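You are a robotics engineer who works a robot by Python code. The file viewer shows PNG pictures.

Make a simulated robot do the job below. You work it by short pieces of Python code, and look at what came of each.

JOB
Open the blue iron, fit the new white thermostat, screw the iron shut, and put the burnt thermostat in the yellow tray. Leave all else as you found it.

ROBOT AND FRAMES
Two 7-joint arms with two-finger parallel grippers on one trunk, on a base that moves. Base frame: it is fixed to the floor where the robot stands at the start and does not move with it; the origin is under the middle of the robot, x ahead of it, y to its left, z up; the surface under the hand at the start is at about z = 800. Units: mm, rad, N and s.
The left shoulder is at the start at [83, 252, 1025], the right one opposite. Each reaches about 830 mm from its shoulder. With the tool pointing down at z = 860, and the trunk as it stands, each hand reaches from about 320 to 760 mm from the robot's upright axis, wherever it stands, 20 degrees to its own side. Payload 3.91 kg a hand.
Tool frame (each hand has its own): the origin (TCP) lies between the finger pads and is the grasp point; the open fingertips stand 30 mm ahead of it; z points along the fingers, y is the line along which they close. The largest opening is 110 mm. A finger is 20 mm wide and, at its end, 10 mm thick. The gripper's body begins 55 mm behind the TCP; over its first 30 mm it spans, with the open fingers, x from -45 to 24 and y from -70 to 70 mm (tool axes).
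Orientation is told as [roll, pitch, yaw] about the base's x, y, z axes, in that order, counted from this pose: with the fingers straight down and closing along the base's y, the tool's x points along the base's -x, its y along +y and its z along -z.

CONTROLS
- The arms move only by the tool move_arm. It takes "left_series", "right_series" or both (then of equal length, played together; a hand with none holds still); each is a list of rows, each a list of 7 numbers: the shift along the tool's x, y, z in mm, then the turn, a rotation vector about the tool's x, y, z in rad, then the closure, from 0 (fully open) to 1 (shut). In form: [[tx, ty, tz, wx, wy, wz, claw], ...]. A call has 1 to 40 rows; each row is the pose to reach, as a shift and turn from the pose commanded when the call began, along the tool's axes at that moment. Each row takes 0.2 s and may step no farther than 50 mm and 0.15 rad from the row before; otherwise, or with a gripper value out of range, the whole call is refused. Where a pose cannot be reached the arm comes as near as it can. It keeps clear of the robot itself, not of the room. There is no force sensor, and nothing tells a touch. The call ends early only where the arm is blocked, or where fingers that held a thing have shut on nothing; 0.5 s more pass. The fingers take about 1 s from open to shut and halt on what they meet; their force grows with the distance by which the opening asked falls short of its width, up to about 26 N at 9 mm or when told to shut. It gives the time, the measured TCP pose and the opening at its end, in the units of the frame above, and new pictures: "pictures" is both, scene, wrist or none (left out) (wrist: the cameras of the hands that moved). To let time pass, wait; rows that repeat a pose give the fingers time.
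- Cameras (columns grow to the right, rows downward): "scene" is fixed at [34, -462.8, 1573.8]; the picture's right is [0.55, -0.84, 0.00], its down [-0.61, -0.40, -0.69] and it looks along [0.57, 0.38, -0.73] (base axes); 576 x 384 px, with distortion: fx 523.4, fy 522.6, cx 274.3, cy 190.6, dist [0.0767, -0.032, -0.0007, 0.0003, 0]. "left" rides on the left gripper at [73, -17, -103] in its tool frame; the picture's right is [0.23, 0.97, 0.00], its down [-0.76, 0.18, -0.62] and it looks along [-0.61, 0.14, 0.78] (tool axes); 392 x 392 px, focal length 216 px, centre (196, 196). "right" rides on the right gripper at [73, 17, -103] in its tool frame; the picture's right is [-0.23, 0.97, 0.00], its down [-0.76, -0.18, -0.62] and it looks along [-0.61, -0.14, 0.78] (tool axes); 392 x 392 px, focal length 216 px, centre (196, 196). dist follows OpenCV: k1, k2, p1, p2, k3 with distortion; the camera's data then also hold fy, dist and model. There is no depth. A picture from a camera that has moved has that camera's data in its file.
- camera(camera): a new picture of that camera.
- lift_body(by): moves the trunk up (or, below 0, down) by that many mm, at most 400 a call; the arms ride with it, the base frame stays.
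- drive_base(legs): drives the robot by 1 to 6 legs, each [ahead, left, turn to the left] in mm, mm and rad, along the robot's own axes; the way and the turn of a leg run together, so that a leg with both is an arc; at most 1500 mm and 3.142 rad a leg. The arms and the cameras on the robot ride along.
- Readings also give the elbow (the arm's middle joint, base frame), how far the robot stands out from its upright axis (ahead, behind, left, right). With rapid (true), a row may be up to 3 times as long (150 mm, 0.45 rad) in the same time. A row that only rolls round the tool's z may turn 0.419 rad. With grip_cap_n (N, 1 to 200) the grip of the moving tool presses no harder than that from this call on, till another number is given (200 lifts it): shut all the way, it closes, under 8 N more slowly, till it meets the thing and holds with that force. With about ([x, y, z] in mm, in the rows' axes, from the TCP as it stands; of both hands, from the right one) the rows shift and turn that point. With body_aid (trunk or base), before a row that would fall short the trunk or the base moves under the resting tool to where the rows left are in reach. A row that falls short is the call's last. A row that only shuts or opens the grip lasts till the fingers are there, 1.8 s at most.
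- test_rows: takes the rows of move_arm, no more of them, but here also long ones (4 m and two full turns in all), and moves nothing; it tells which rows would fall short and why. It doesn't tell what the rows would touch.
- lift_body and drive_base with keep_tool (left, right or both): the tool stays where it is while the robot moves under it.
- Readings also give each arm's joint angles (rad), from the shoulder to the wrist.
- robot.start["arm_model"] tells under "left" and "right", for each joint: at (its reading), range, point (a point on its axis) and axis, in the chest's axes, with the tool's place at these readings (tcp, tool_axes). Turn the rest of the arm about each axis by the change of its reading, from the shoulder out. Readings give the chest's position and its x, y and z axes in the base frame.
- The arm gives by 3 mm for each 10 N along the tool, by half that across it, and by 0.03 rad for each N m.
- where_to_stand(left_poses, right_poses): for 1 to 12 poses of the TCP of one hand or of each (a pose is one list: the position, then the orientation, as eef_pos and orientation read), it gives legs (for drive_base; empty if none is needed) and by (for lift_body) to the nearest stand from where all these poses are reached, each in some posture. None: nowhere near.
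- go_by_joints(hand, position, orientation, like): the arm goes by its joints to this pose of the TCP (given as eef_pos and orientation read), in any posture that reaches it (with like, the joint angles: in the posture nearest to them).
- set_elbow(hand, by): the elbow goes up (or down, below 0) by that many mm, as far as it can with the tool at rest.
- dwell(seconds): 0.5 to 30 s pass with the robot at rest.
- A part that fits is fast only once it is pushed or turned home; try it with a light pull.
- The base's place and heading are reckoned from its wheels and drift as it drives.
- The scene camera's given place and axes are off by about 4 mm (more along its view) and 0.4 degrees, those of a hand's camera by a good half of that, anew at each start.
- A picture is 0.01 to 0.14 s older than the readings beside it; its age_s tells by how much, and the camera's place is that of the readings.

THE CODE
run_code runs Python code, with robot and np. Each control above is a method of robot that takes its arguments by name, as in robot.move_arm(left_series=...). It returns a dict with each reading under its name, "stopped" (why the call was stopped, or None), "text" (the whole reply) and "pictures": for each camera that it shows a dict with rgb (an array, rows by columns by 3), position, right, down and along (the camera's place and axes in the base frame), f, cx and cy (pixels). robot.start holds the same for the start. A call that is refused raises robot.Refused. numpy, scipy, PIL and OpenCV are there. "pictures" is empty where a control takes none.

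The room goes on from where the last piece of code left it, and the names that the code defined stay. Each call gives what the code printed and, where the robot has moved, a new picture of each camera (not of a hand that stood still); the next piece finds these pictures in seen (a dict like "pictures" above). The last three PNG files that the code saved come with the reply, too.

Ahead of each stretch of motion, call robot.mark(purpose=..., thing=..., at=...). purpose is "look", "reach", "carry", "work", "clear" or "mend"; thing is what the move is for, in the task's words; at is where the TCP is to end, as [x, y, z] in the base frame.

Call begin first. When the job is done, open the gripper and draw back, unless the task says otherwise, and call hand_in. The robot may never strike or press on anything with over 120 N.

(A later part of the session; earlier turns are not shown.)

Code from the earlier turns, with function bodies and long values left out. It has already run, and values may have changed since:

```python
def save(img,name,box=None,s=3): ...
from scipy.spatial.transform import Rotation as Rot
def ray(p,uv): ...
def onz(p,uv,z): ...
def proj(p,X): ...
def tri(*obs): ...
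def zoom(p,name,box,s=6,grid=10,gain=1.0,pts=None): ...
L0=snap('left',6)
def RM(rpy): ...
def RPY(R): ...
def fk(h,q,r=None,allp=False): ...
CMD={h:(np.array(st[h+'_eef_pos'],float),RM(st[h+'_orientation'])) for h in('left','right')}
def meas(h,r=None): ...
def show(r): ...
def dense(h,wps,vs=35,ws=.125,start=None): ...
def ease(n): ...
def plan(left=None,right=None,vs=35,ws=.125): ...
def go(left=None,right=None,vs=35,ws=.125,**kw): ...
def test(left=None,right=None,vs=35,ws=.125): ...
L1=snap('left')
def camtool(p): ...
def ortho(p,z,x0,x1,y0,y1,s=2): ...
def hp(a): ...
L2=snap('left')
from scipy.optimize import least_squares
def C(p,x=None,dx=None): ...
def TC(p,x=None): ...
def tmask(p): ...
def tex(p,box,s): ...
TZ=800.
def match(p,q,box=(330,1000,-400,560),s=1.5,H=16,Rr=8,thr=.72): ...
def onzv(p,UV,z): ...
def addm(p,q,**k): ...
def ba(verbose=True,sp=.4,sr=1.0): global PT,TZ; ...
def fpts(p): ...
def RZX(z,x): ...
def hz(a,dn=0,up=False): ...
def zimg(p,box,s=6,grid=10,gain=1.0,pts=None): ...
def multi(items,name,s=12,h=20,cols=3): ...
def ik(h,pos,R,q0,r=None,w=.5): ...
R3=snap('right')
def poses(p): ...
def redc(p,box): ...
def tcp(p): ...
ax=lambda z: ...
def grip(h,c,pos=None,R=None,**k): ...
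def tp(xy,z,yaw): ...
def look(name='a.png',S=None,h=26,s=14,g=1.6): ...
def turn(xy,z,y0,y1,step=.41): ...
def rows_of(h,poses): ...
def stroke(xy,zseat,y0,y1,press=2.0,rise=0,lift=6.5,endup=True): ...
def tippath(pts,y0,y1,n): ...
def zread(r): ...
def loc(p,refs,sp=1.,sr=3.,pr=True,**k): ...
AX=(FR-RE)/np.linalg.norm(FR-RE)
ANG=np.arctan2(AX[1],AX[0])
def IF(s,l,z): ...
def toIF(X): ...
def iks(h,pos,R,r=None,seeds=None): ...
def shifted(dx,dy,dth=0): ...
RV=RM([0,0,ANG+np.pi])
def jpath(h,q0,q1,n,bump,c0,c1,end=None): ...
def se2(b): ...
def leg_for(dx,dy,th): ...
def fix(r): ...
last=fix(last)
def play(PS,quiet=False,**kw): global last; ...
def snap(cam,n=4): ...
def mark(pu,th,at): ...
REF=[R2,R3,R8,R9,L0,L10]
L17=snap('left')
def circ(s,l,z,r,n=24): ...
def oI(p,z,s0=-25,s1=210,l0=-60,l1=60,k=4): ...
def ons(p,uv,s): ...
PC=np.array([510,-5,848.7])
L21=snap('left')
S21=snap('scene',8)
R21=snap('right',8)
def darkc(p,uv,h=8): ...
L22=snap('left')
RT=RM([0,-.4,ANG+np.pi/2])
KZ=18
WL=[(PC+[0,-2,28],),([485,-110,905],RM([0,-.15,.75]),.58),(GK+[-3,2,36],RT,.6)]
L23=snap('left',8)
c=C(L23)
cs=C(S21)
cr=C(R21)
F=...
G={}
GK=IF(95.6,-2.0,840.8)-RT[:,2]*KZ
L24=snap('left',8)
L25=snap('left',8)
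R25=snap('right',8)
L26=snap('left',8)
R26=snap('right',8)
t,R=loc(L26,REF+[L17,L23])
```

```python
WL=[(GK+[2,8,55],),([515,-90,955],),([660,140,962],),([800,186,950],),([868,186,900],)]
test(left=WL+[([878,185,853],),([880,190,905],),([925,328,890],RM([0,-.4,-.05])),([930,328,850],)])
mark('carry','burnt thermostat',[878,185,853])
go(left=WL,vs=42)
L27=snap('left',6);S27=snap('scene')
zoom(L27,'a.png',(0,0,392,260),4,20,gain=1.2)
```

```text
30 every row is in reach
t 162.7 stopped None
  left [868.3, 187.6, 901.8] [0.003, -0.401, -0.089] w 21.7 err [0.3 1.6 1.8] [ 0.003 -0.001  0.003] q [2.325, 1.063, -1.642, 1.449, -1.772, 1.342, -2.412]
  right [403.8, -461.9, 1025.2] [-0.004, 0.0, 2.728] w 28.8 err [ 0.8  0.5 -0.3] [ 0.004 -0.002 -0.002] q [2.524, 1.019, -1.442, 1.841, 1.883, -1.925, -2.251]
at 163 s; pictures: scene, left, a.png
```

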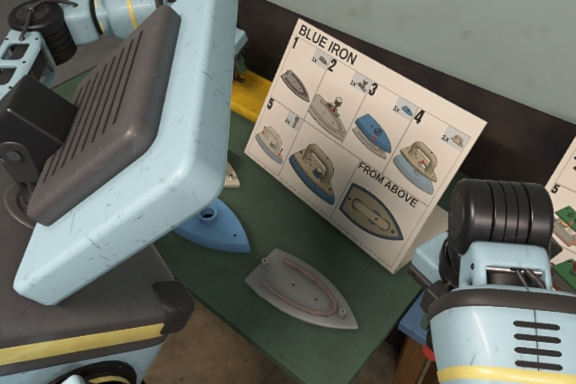

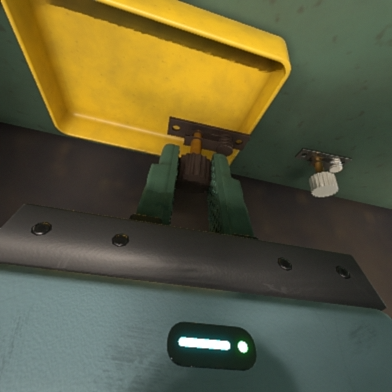

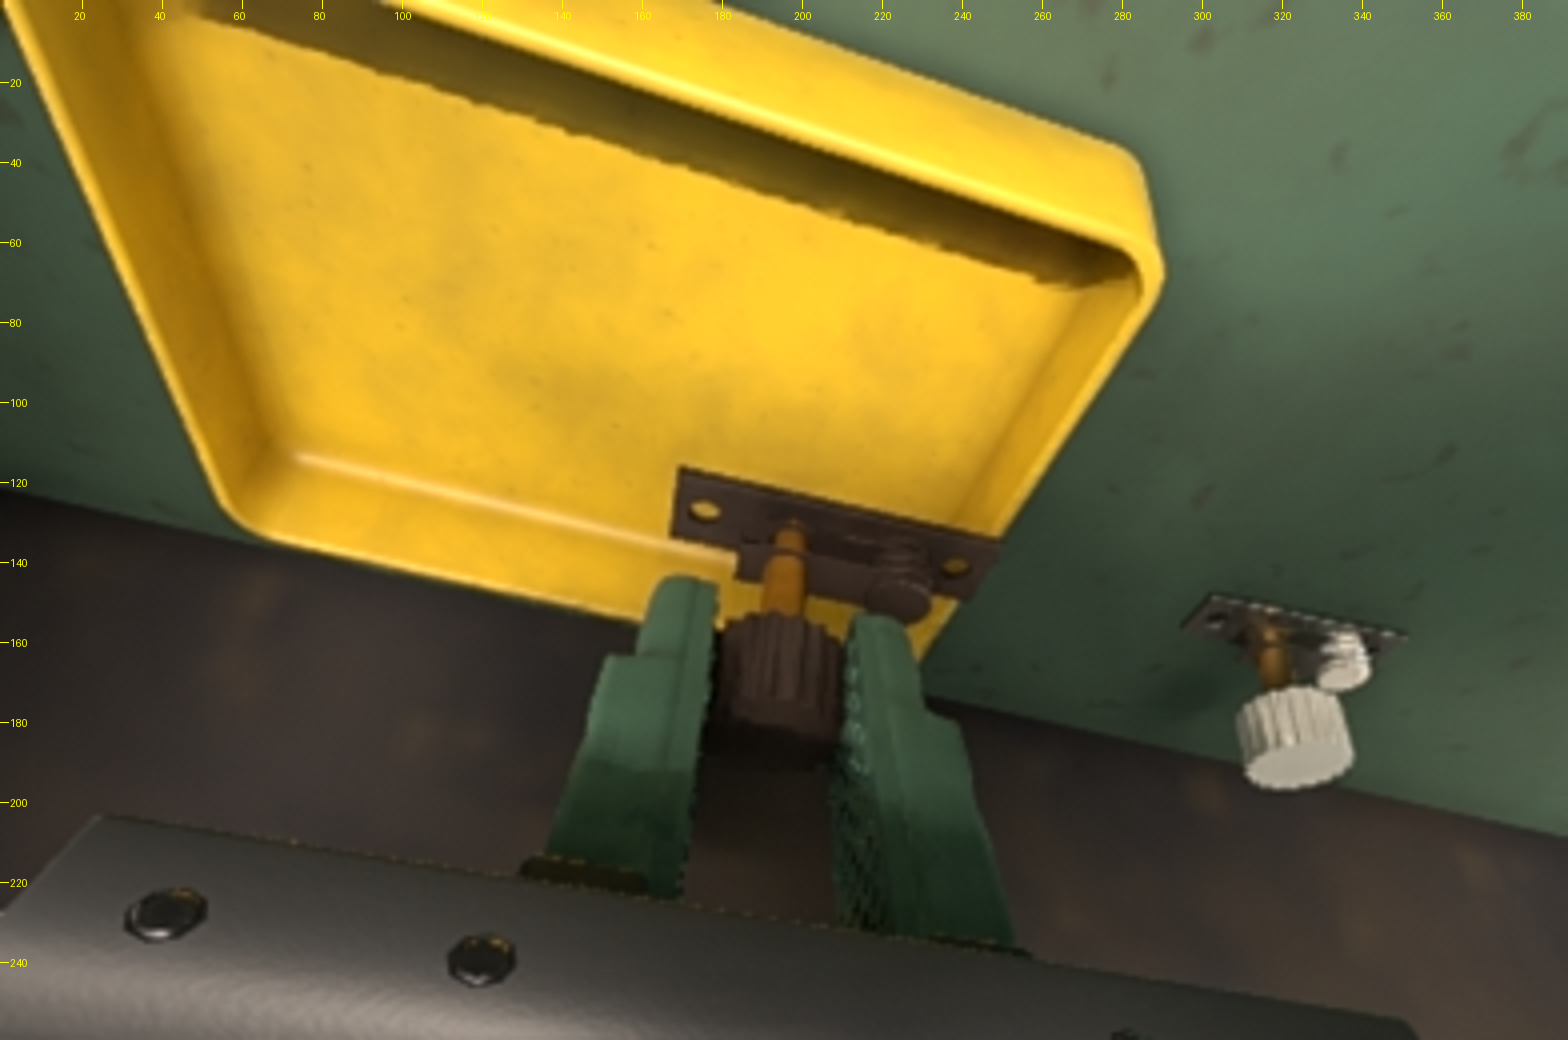

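```python
c=C(L27)
print('rim',[onz(c,uv,821).round() for uv in((290,65),(57,132),(229,163),(1,1))],'base',onz(c,(283,37),TZ).round(),'wall',onz(c,(0,122),TZ).round(),onz(c,(391,208),TZ).round())
print('new',[onz(c,uv,799).round(1) for uv in((302.3,147.7),(294.7,156),(351.5,158.3))],onz(c,(324.3,190),842.5).round(1))
PTY=np.array([878,172,853.5])
PS=plan(left=[(PTY+[0,0,6],)],vs=22);PS['left']+=[(PTY+[0,0,z],RT,1.) for z in(2.5,0)]
play(PS)
L28=snap('left',6);t,R=loc(L28,[L27],H=12);print(t,RPY(R))
multi([(L27,(205,145),1.2),(L28,(205,145),1.2)],'a.png',7,55)
```

```text
rim [array([836., 241., 821.]), array([934.,  51., 821.]), array([945., 228., 821.]), array([828.,  66., 821.])] base [831. 236. 798.] wall [959. -31. 798.] [1028.  506.  798.]
new [array([928.3, 305.4, 799. ]), array([942.8, 304.6, 799. ]), array([933.2, 366.1, 799. ])] [939.6 329.  842.5]
t 164.3 stopped None
  left [879.0, 171.7, 856.0] [0.003, -0.404, -0.089] w 21.7 err [ 1.  -0.3  2.5] [ 0.002 -0.004  0.003] q [2.265, 1.014, -1.702, 1.4, -1.787, 1.232, -2.384]
  right [403.7, -461.9, 1025.1] [-0.004, 0.0, 2.728] w 28.8 err [ 0.7  0.5 -0.4] [ 0.004 -0.002 -0.002] q [2.522, 1.019, -1.442, 1.841, 1.883, -1.925, -2.251]
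loc n 18 med 0.08 dx [0.4 0.5 0.1 0.5 0.3 0.9]
[878.77063442 172.93155558 857.24815922] [ 0.0014993  -0.40188881 -0.0884656 ]
at 164 s; pictures: scene, left, a.png
```

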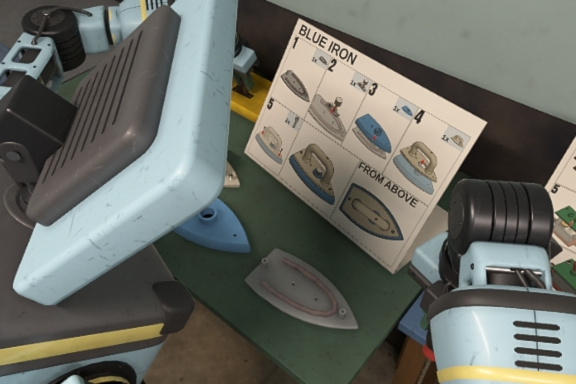

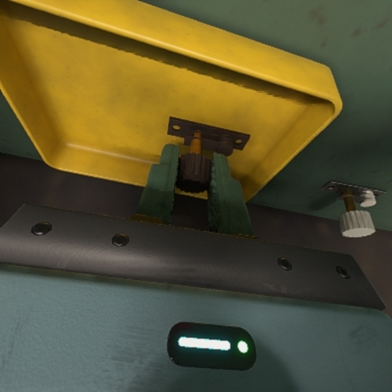

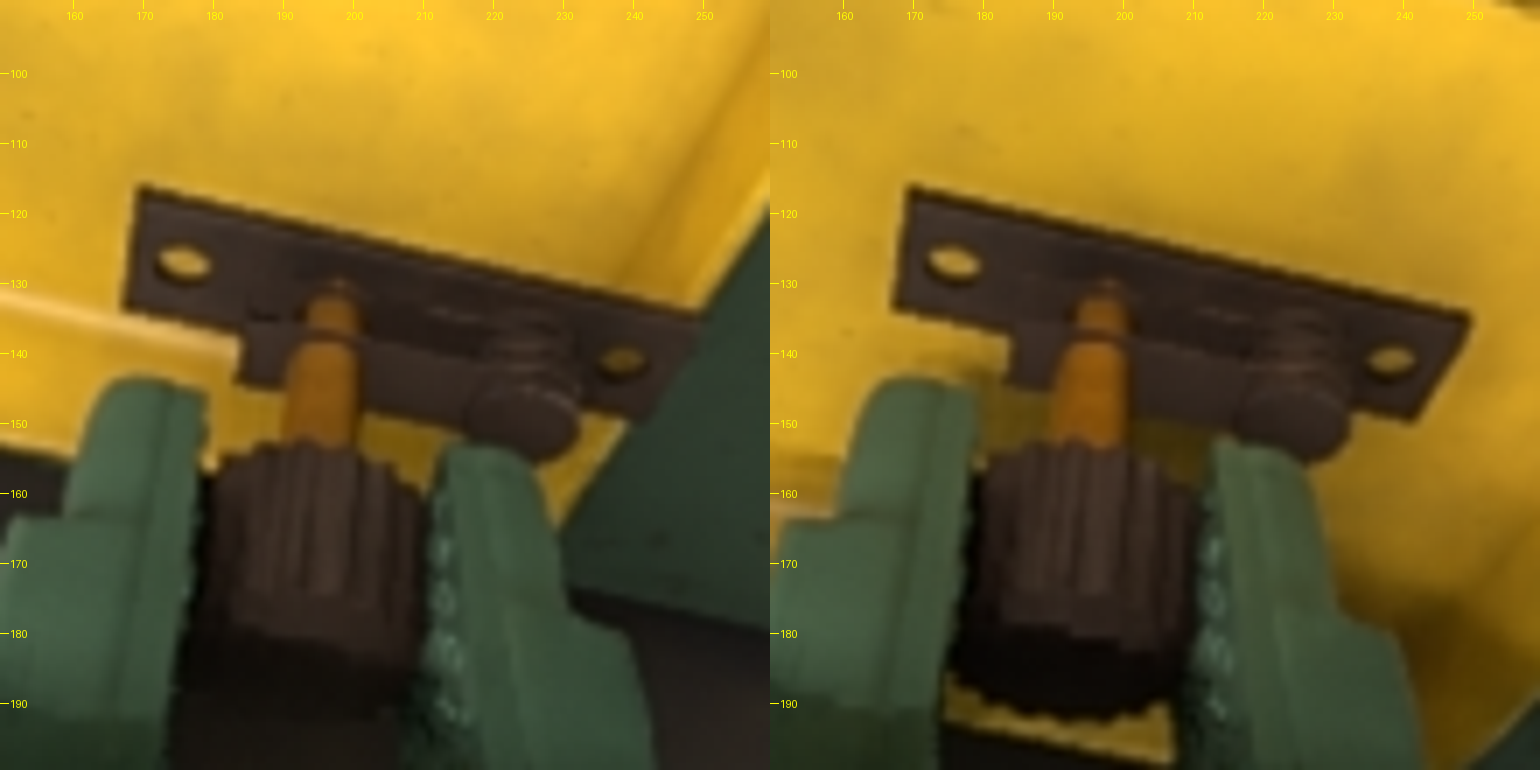

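```python
PTY=np.array([878,172,850.8])
play({'left':[(PTY,RT,1.)]},quiet=True)
p=snap('left');t,R=loc(p,[L27,L28],H=12);print(t)
mark('clear','burnt thermostat',PTY+[0,0,40])
play({'left':[(PTY,RT,.62)]},quiet=True)
L29=snap('left')
RN=RM([0,-.4,-.083]);GN=np.array([939,328.5,832.5])-RN[:,2]*KZ
mark('reach','new white thermostat',GN)
go(left=[(PTY+[-3,1,38],),([900,250,908],),(GN+[-3,0,36],RN,.6)])
L30=snap('left',8);t,R=loc(L30,[L27,L28],H=12);print(t+R[:,2]*KZ,RPY(R))
zoom(L30,'a.png',(110,60,290,200),8,gain=1.4)
multi([(L28,(205,145),1.2),(L29,(205,145),1.2)],'b.png',7,55)
```

```text
loc n 39 med 0.09 dx [ 0.3  0.3 -0.3 -0.3 -0.1 -0. ]
[878.49218957 172.68469084 857.38980796]
t 167.6 stopped None
  left [930.6, 329.6, 890.7] [-0.002, -0.401, -0.082] w 44.6 err [1.6 0.5 5.6] [-0.002 -0.001  0.   ] q [2.311, 1.089, -1.669, 0.981, -1.62, 1.237, -2.909]
  right [404.2, -461.8, 1024.5] [-0.004, 0.0, 2.728] w 28.8 err [ 1.2  0.6 -1. ] [ 0.004 -0.002 -0.002] q [2.529, 1.019, -1.438, 1.838, 1.887, -1.93, -2.25]
loc n 41 med 0.11 dx [ 1.2  0.5  1.7 -0.7  0.7  1.3]
[938.44034927 330.74896635 873.28232862] [-0.00041939 -0.40012262 -0.08210791]
at 168 s; pictures: scene, left, a.png, b.png
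```

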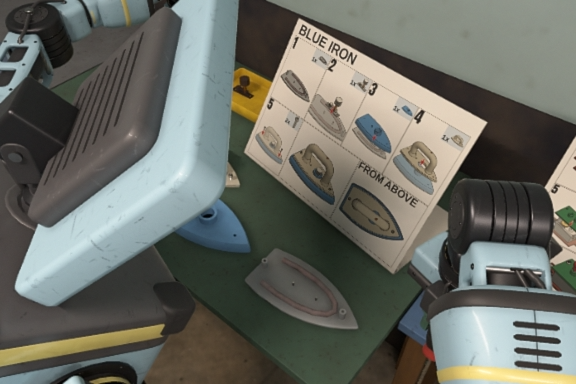

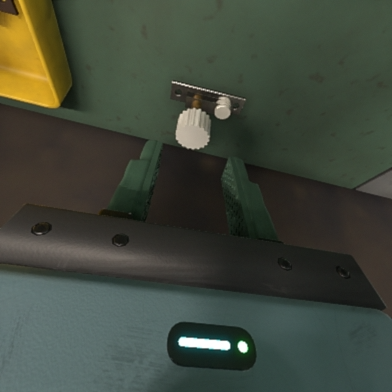

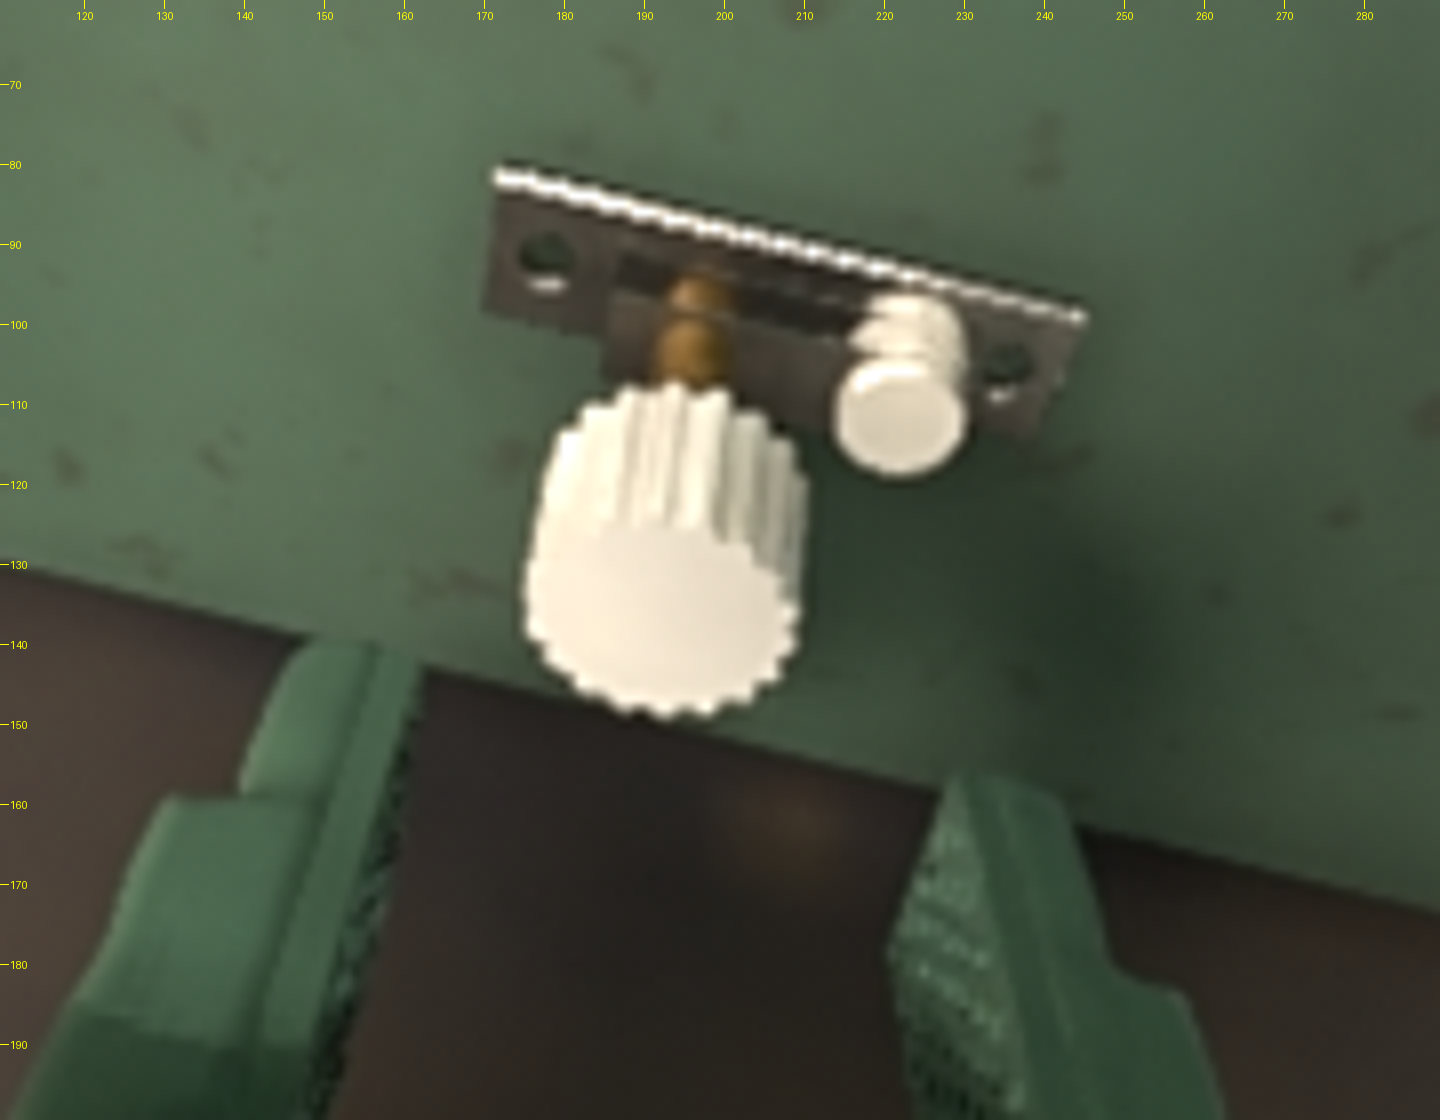

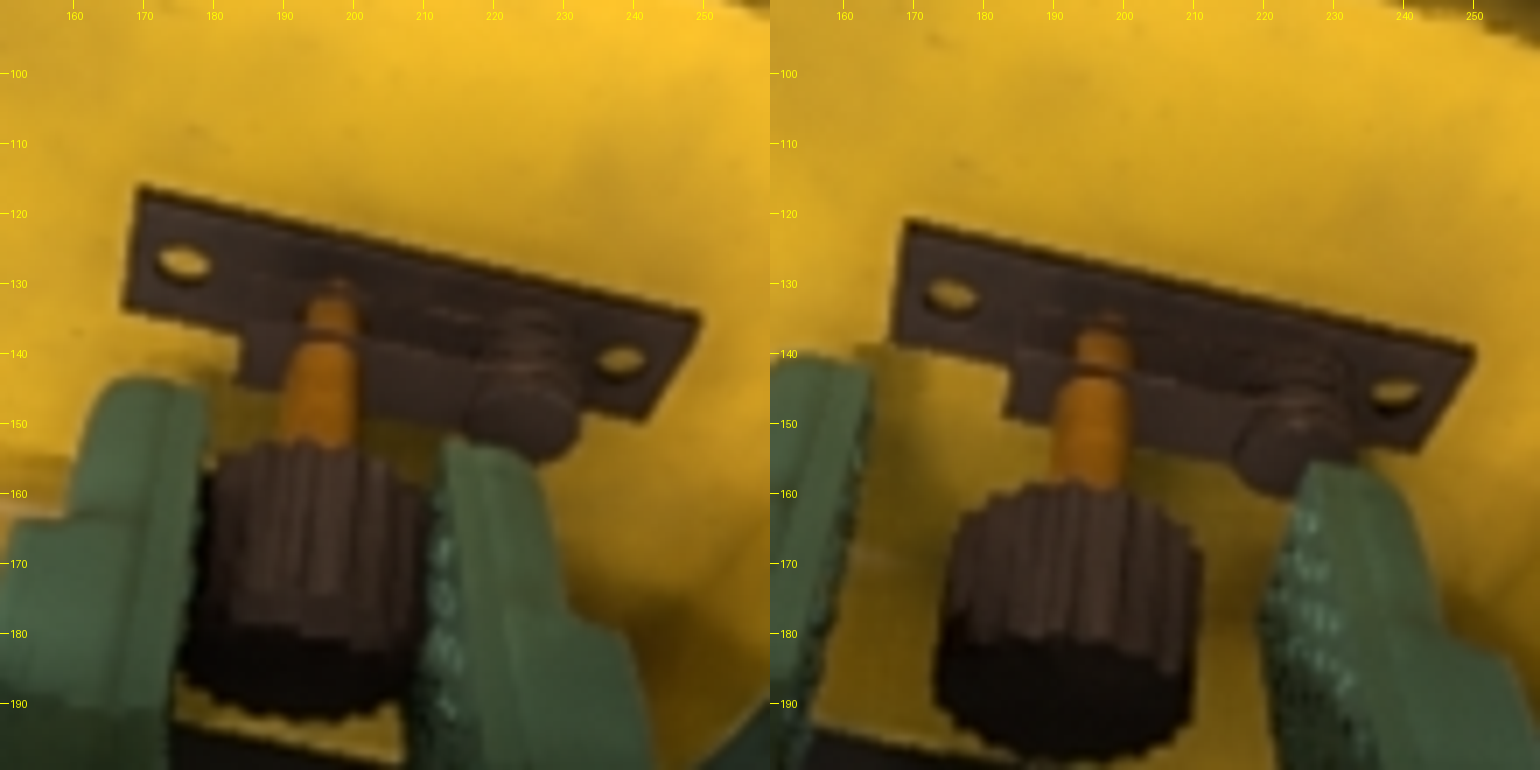

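```python
# model from the burnt one, two left views
MOD={}
for k,a,b in(('c1',(172.2,88.8),(169.3,117.4)),('c2',(169.6,105.2),(166.7,133.6)),('c3',(244.5,106.3),(250.2,135.7)),('c4',(237.3,121),(241.5,150)),('stack',(221.3,118.7),(224.2,149.8)),('knob',(192.3,143.9),(191.7,183))):
    X,e=tri((C(L23),a),(C(L24),b),*F[k][1:]);MOD[k]=X;print(k,toIF(X),e)
K0=IF(95.4,-.4,803.3)
def fitpose(obs,x0,free=(0,1,2,5)):
    def T(x):
        v=np.array(x0,float);v[list(free)]=x;return v[:3],Rot.from_euler('xyz',v[3:]).as_matrix()
    def f(x):
        d,Q=T(x);return np.concatenate([proj(c,Q@(MOD[k]-K0)+d)[0]-uv for c,k,uv in obs])
    s=least_squares(f,np.array(x0,float)[list(free)],x_scale=[1 if i<3 else .02 for i in free]);print('fit',s.x.round(4),'res',s.fun.round(1));return T(s.x)
c=C(L30)
obs=[(c,'c1',(171.3,82.3)),(c,'c2',(169.4,98.4)),(c,'c3',(245.3,100)),(c,'c4',(238.8,114.4)),(c,'stack',(221.8,112.3)),(c,'knob',(192.2,136.6)),(C(L27),'knob',(324.3,190)),(C(L27),'c1',(302.3,148.2)),(C(L27),'c3',(351.5,158.5))]
d,Q=fitpose(obs,[939,329,798,0,0,0])
t25,R25_=tcp(L25);want=Q@(t25-K0)+d;t,R=tcp(L30);print(want,RPY(Q@R25_),'now',t,RPY(R),'cmd',CMD['left'][0],last['chest position'])
```

```text
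c1 [117.2  -7.9 804.2] [0.23, 0.16, 0.31, 0.25]
c2 [117.6   7.2 805.1] [0.21, 0.1, 0.2, 0.11]
c3 [ 58.   -8.5 805.2] [0.12, 0.1, 0.05]
c4 [ 58.4   6.4 806.3] [0.21, 0.19, 0.04]
stack [ 75.2  -1.3 816.8] [0.42, 0.08, 0.48]
knob [ 95.6  -0.3 848.5] [0.11, 0.37, 0.39, 0.24]
fit [938.1579 327.4943 798.7944   0.0223] res [ 0.9 -0.5  0.3  0.6 -0.2 -0.8 -0.9  0.3 -0.4 -0.7  0.1  0.  -0.5  0.4  0.4  0.7  0.1  0.6]
[930.47398019 327.31410757 852.03123132] [ 0.00429327 -0.39889192 -0.06751351] now [931.45302759 331.33154807 889.86056539] [-0.00041939 -0.40012262 -0.08210791] cmd [929.01460031 329.08112324 885.07909789] [ 161.71883115  -10.98483578 1034.9       ]
at 168 s; pictures: none, as the robot has not moved
```

```python
GN=CMD['left'][0]+(want-t)+[0,0,-.4];RN=RM([0,-.4,-.073])
mark('reach','new white thermostat',want)
go(left=[(GN,RN,.66)],vs=20)
L31=snap('left',8);t,R=loc(L31,[L27,L28,L30],H=12);print(t,RPY(R))
multi([(L25,(205,150),1.6),(L31,(205,150),1.4)],'a.png',7,55)
```

```text
t 168.6 stopped None
  left [929.4, 326.2, 850.3] [0.005, -0.405, -0.076] w 38.0 err [1.4 1.1 3.5] [ 0.004 -0.005 -0.001] q [2.232, 1.098, -1.677, 1.014, -1.634, 1.152, -2.862]
  right [404.2, -461.9, 1024.4] [-0.004, 0.0, 2.728] w 28.8 err [ 1.2  0.5 -1.1] [ 0.004 -0.002 -0.002] q [2.527, 1.019, -1.44, 1.838, 1.887, -1.93, -2.25]
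loc n 115 med 0.1 dx [ 1.6  0.3  0.5 -0.  -0.6  0.5]
[931.05067918 327.05164562 849.5467399 ] [ 0.00740961 -0.4063566  -0.07675211]
at 169 s; pictures: scene, left, a.png
```

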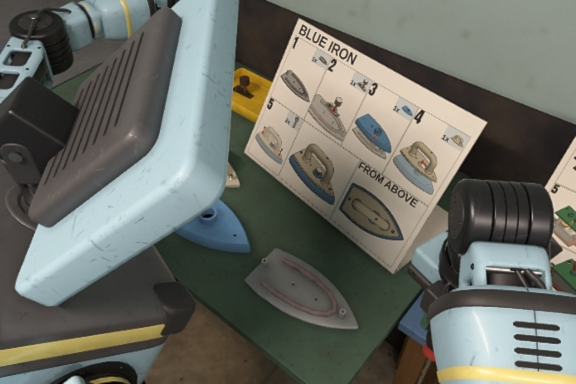

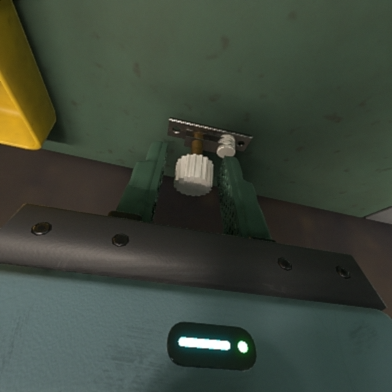

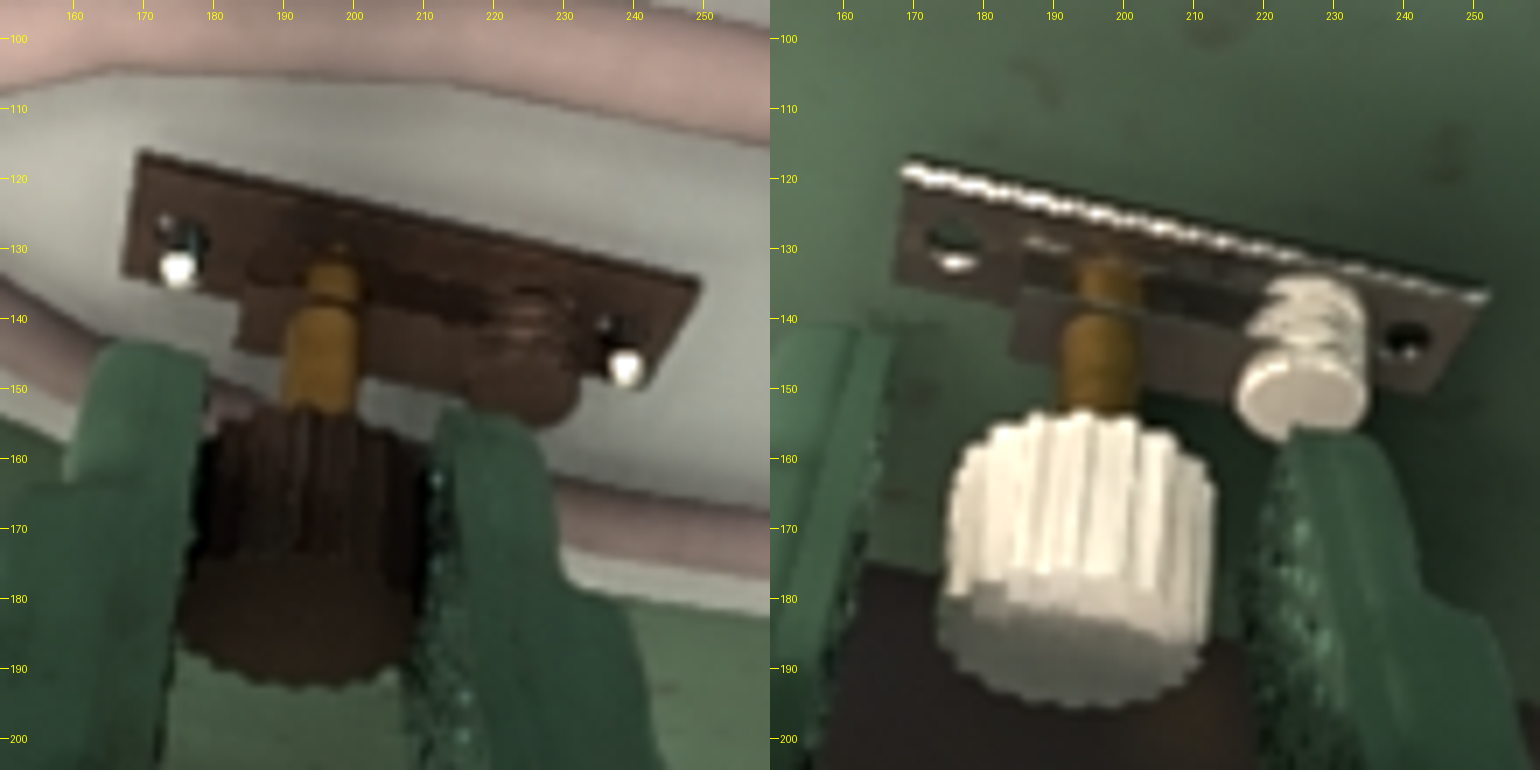

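```python
GN=GN+[0,.7,0]
play({'left':[(GN,RN,.72),(GN,RN,1.)]})
L32=snap('left',8);t32,R32_=loc(L32,[L31,L30],H=12);print(t32,RPY(R32_))
WL=[(GN+[-2,0,30],),([860,290,935],),([660,140,958],RT),([515,-90,950],),(GK+[2,8,55],),(GK+[0,0,22],)]
test(left=WL)
mark('carry','new white thermostat',GK)
go(left=WL,vs=42)
L33=snap('left',8);R33=snap('right',8);t,R=loc(L33,REF+[L17,L23,L25]);print(toIF(t+R[:,2]*KZ),RPY(R))
multi([(L32,(205,145),1.4),(L33,(205,145),1.4)],'a.png',7,55)
```

```text
t 169.6 stopped None
  left [929.5, 326.3, 850.4] [0.003, -0.402, -0.074] w 22.2 err [1.5 0.5 3.6] [ 0.003 -0.002  0.   ] q [2.232, 1.094, -1.674, 1.007, -1.628, 1.155, -2.869]
  right [404.1, -461.9, 1024.4] [-0.004, 0.0, 2.728] w 28.8 err [ 1.1  0.5 -1.1] [ 0.004 -0.002 -0.002] q [2.527, 1.019, -1.44, 1.838, 1.887, -1.93, -2.25]
loc n 173 med 0.08 dx [ 1.1  1.1  0.9 -1.6  0.4  1.1]
[931.14632412 327.10619753 849.66494941] [ 0.00387483 -0.40322451 -0.07596473]
26 every row is in reach
t 174.5 stopped None
  left [467.9, -246.9, 880.2] [0.003, -0.401, -0.095] w 22.2 err [ 0.8 -0.5  0.8] [ 0.003 -0.001 -0.003] q [2.41, -0.106, -1.686, 1.691, -1.693, 1.611, -1.035]
  right [404.1, -461.8, 1024.5] [-0.004, 0.0, 2.728] w 28.8 err [ 1.1  0.6 -1. ] [ 0.004 -0.002 -0.002] q [2.525, 1.019, -1.44, 1.84, 1.885, -1.927, -2.25]
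loc n 135 med 0.06 dx [ 2.2 -1.3 -1.6  1.8  1.3 -0.1]
[ 96.   -2.  863.2] [ 0.00459057 -0.39903046 -0.09429882]
at 175 s; pictures: scene, left, a.png
```

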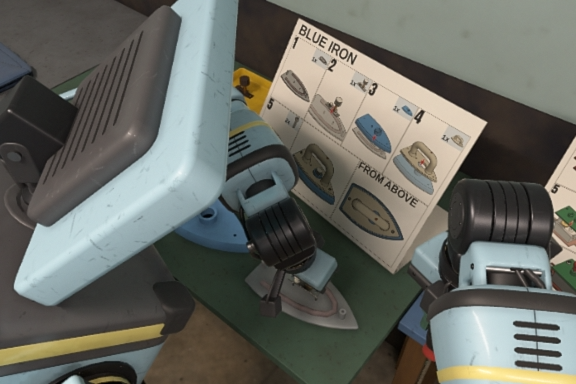

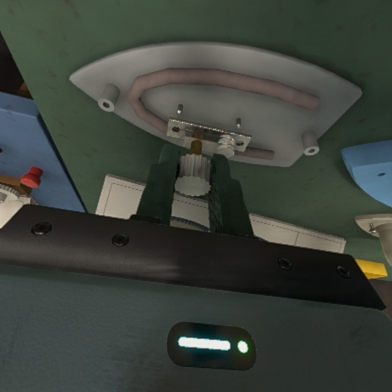

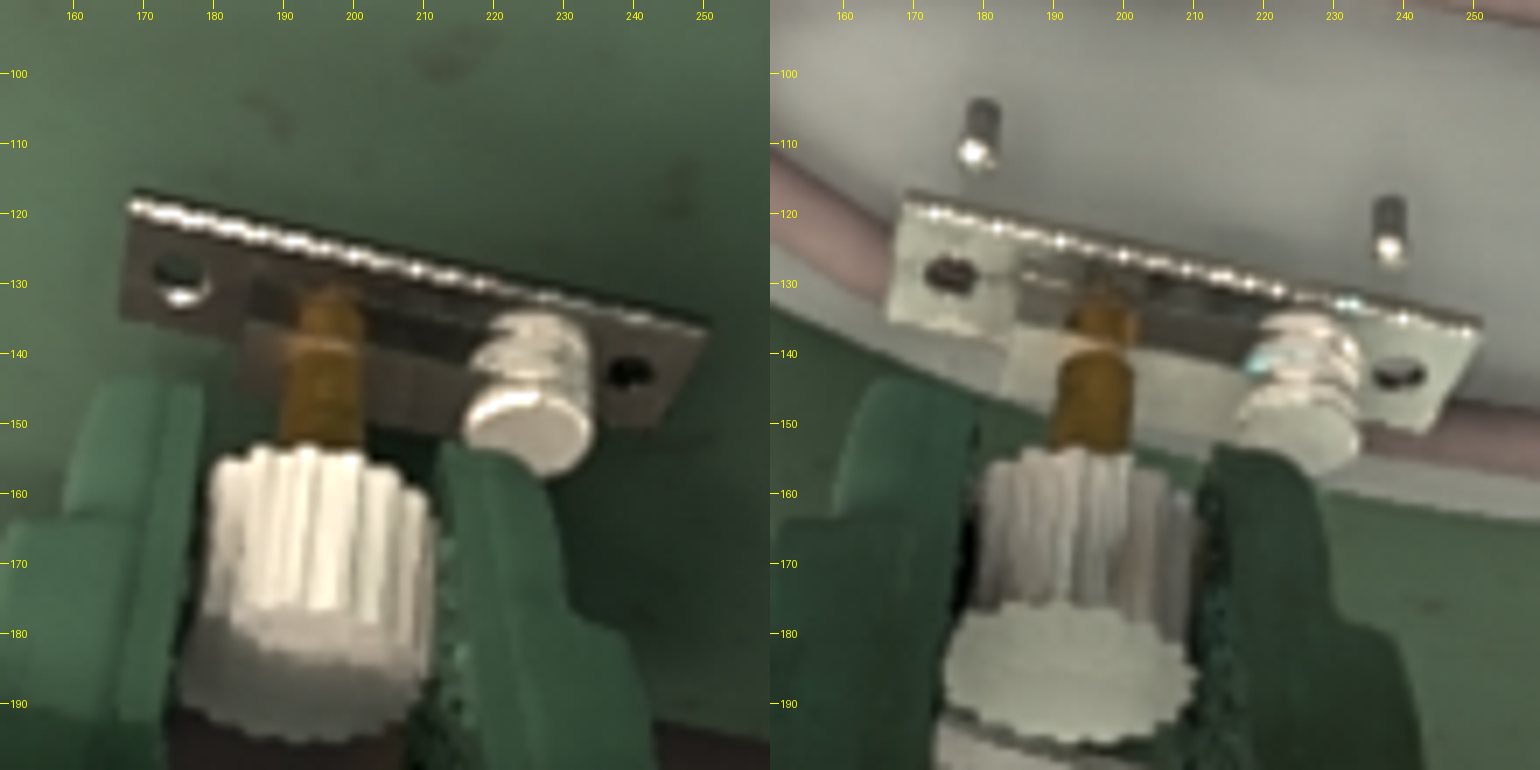

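```python
loc(R33,REF+[R21]);loc(R26,REF+[R21])
multi([(R26,(63,143),1.6),(R33,(63,143),1.6),(L33,(176,120),1.4),(L33,(238,135),1.4),(L27,(176,120),1.2),(L27,(238,135),1.2)],'a.png',13,19)
print(proj(C(L33),[G['pinF'],G['pinR'],G['bossF'],G['bossR']]),proj(C(R33),[G['pinF'],G['bossF']]))
print(darkc(L33,(105,104),5),darkc(L33,(311,151),4),darkc(R33,(87,122),3),darkc(R21,(87,122),3))
```

```text
loc n 109 med 0.07 dx [-0.2 -0.   0.9 -1.6  0.6 -0.4]
loc n 105 med 0.08 dx [-0.4  0.1  0.9 -1.3  1.4 -0.3]
[[178.89088069 111.58458219]
 [238.41642053 125.10425789]
 [107.19190423 103.91429268]
 [311.6506823  149.88227454]] [[ 67.00848853 137.83721594]
 [ 87.32882176 122.32201631]]
[105.28251965 104.72174503] [311.70586098 151.7983314 ] [ 87.78627482 121.81356886] [ 87.76694524 121.83603087]
at 175 s; pictures: a.png
```

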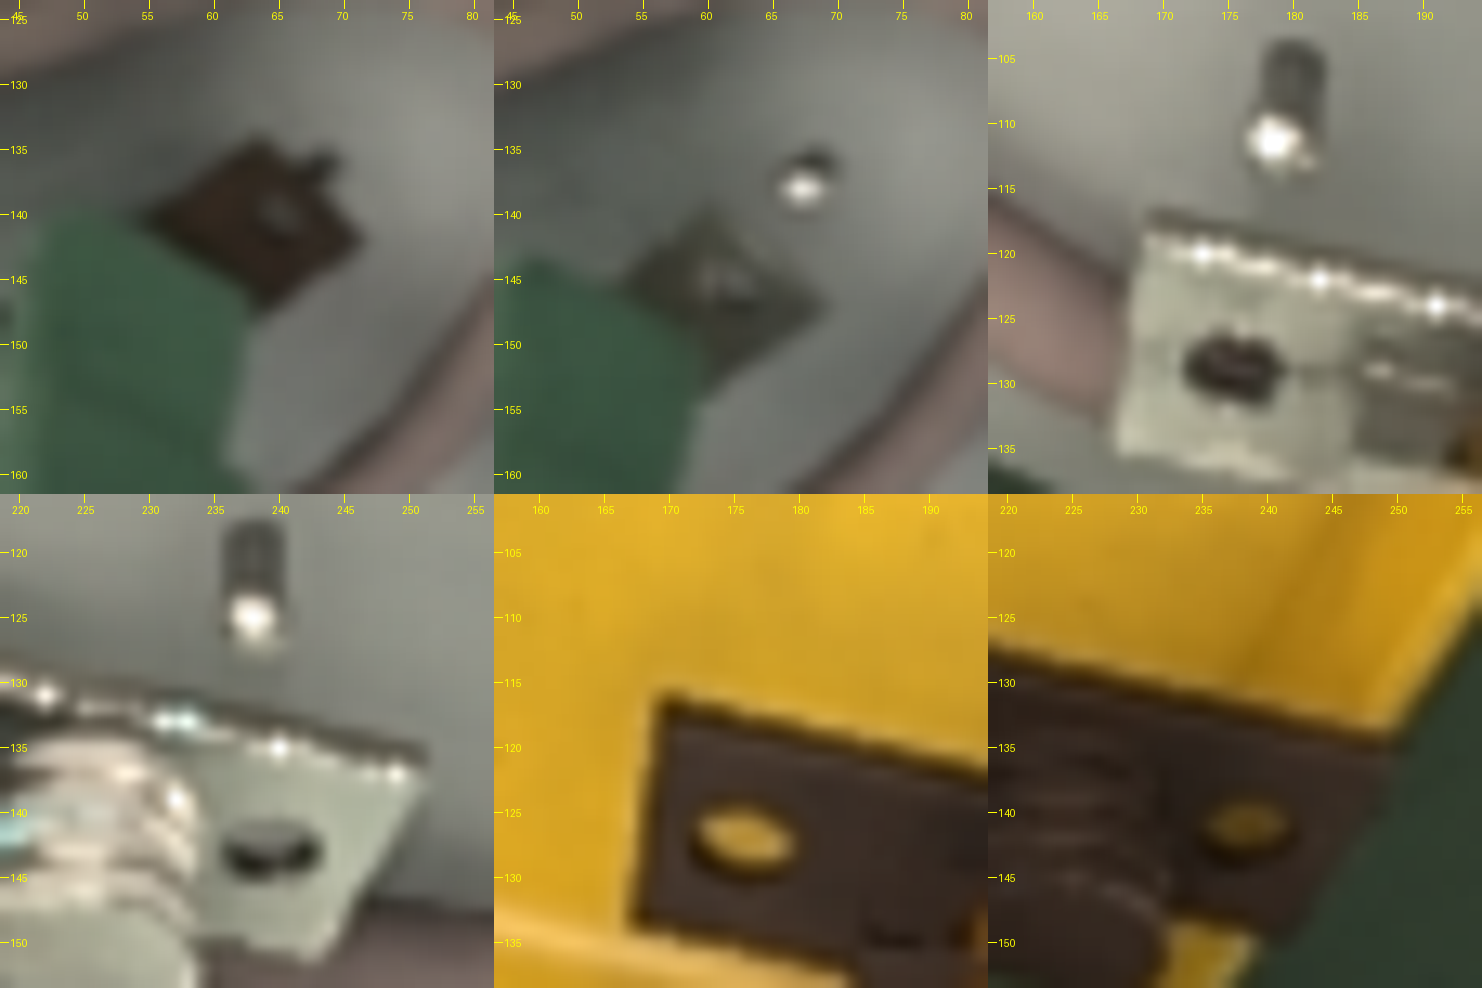

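```python
c=C(L33);cr=C(R33)
obs=[(c,'c1',(168.4,118.5)),(c,'c2',(166.3,135.3)),(c,'c3',(251.2,137.2)),(c,'c4',(242.9,151.5)),(c,'stack',(224.9,151.7)),(c,'knob',(192.2,185.8)),(cr,'c1',(69.6,147.3)),(cr,'c2',(60,139.7))]
d,Q=fitpose(obs[:6],[*K0[:2],826,0,0,0]);print(toIF(d))
d,Q=fitpose(obs,[*K0[:2],826,0,0,0]);print(toIF(d),toIF(K0))
t33,R33_=tcp(L33);TH=(R33_.T@(d-t33),R33_.T@Q)
dy=-Rot.from_matrix(Q).as_rotvec()[2];RT2=Rot.from_euler('z',dy).as_matrix()@RT
GK2=CMD['left'][0]+(K0-d);print(GK2-GK,dy)
if np.linalg.norm((K0-d)[:2])<4 and abs(dy)<.04:
    play({'left':[(GK2+[0,0,z],RT2,1.) for z in(19,14,11)]})
    L34=snap('left',8);R34=snap('right',8);t,R=loc(L34,REF+[L17,L23,L25]);loc(R34,REF+[R21]);print(toIF(t+R@TH[0]),Rot.from_matrix(R@TH[1]).as_rotvec())
    X=np.array([t+R@(TH[0]+TH[1]@(MOD[k]-K0)) for k in MOD])
    multi([(L26,(207,130),1.5),(L34,(207,130),1.4,proj(C(L34),X))],'a.png',8,47)
    multi([(R26,(63,143),1.6),(R34,(63,143),1.6,proj(C(R34),X))],'b.png',13,19)
```

```text
fit [ 472.5666 -247.0556  830.1945    0.0045] res [ 0.3  0.3 -0.2 -0.   0.4 -0.  -0.   0.2 -0.1 -0.1 -0.4 -0.2]
[ 95.8  -3.5 830.2]
fit [ 472.371  -247.0923  830.3249    0.0034] res [ 0.3  0.1 -0.3 -0.1  0.4 -0.1 -0.   0.2 -0.1 -0.2 -0.4 -0.2 -0.7  0.3  0.1 -0.1]
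[ 95.8  -3.7 830.3] [ 95.4  -0.4 803.3]
[ 3.33566739  0.1258303  -5.0249427 ] -0.0034254264427655773
t 175.4 stopped None
  left [470.7, -245.9, 864.4] [0.003, -0.401, -0.095] w 22.2 err [0.2 0.4 1. ] [ 0.003 -0.001  0.001] q [2.384, -0.103, -1.714, 1.696, -1.721, 1.59, -1.028]
  right [404.2, -461.9, 1024.3] [-0.004, 0.0, 2.728] w 28.8 err [ 1.2  0.5 -1.2] [ 0.004 -0.002 -0.002] q [2.525, 1.019, -1.44, 1.84, 1.885, -1.927, -2.25]
loc n 128 med 0.06 dx [ 0.9 -2.  -1.5  1.7  0.8  1.8]
loc n 98 med 0.06 dx [-0.3  0.2  1.1 -0.8  0.6 -0.6]
[ 94.5  -0.4 813.6] [0.00018293 0.00061483 0.00367456]
at 175 s; pictures: scene, left, a.png, b.png
```

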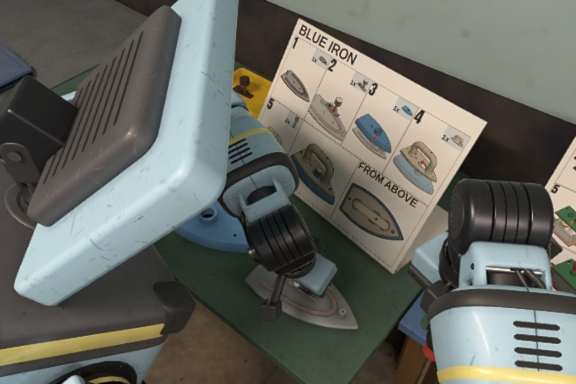

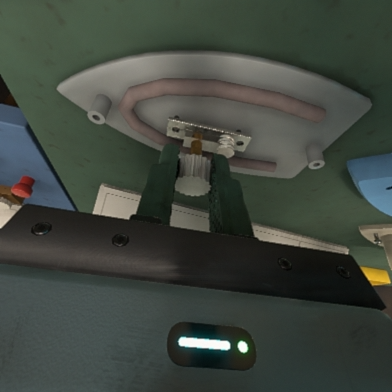

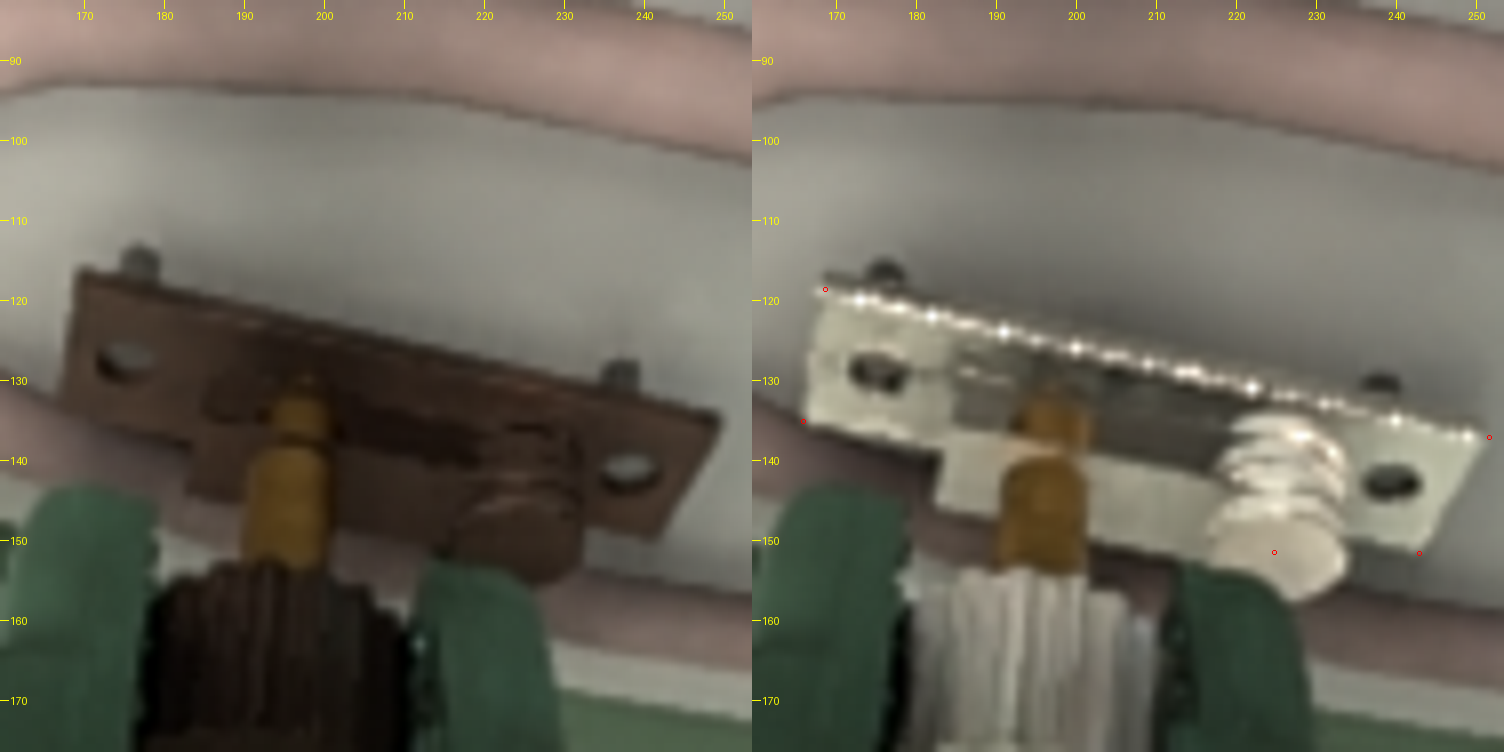

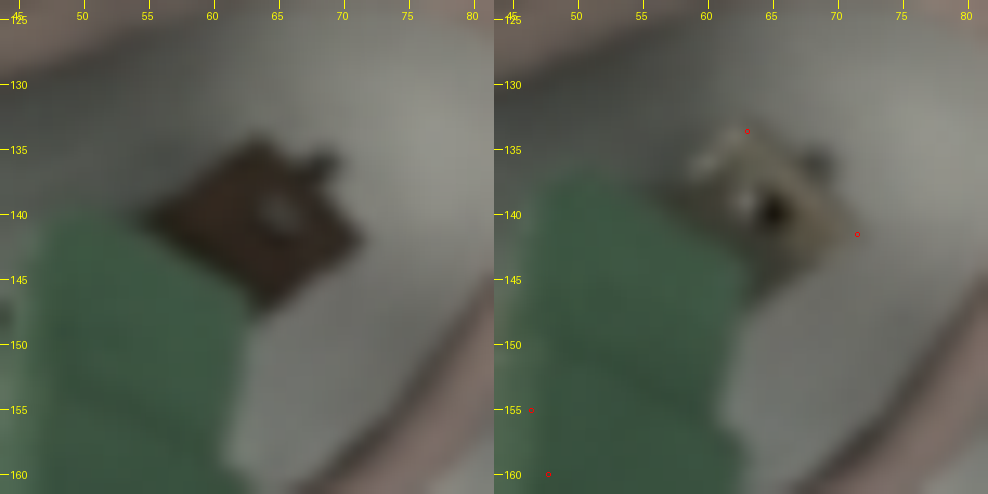

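```python
GK2=GK2+np.r_[AX*.7,0]
mark('work','new white thermostat',GK2)
play({'left':[(GK2+[0,0,z],RT2,1.) for z in(10,8.5,7,5,3,1,-.8)]})
L35=snap('left',8);R35=snap('right',8);t,R=loc(L35,REF+[L17,L23,L25]);print(toIF(t+R@TH[0]),Rot.from_matrix(R@TH[1]).as_rotvec())
multi([(L25,(207,135),1.5),(L35,(207,135),1.4)],'a.png',8,47)
multi([(R25,(63,143),1.6),(R35,(63,143),1.6)],'b.png',13,19)
```

```text
t 177.0 stopped None
  left [471.6, -246.9, 854.0] [0.002, -0.404, -0.094] w 22.2 err [1.2 0.1 2.4] [ 0.001 -0.004  0.001] q [2.37, -0.11, -1.731, 1.691, -1.738, 1.58, -1.021]
  right [403.9, -461.5, 1024.6] [-0.004, 0.0, 2.728] w 28.8 err [ 0.9  0.9 -0.9] [ 0.004 -0.002 -0.002] q [2.525, 1.019, -1.44, 1.84, 1.885, -1.927, -2.25]
loc n 6 med 0.14 dx [ 0.9 -2.9 -0.4  4.8  1.2  3.4]
[ 95.4   0.7 804.2] [ 0.00138981 -0.00102907  0.0025392 ]
at 177 s; pictures: scene, left, a.png, b.png
```

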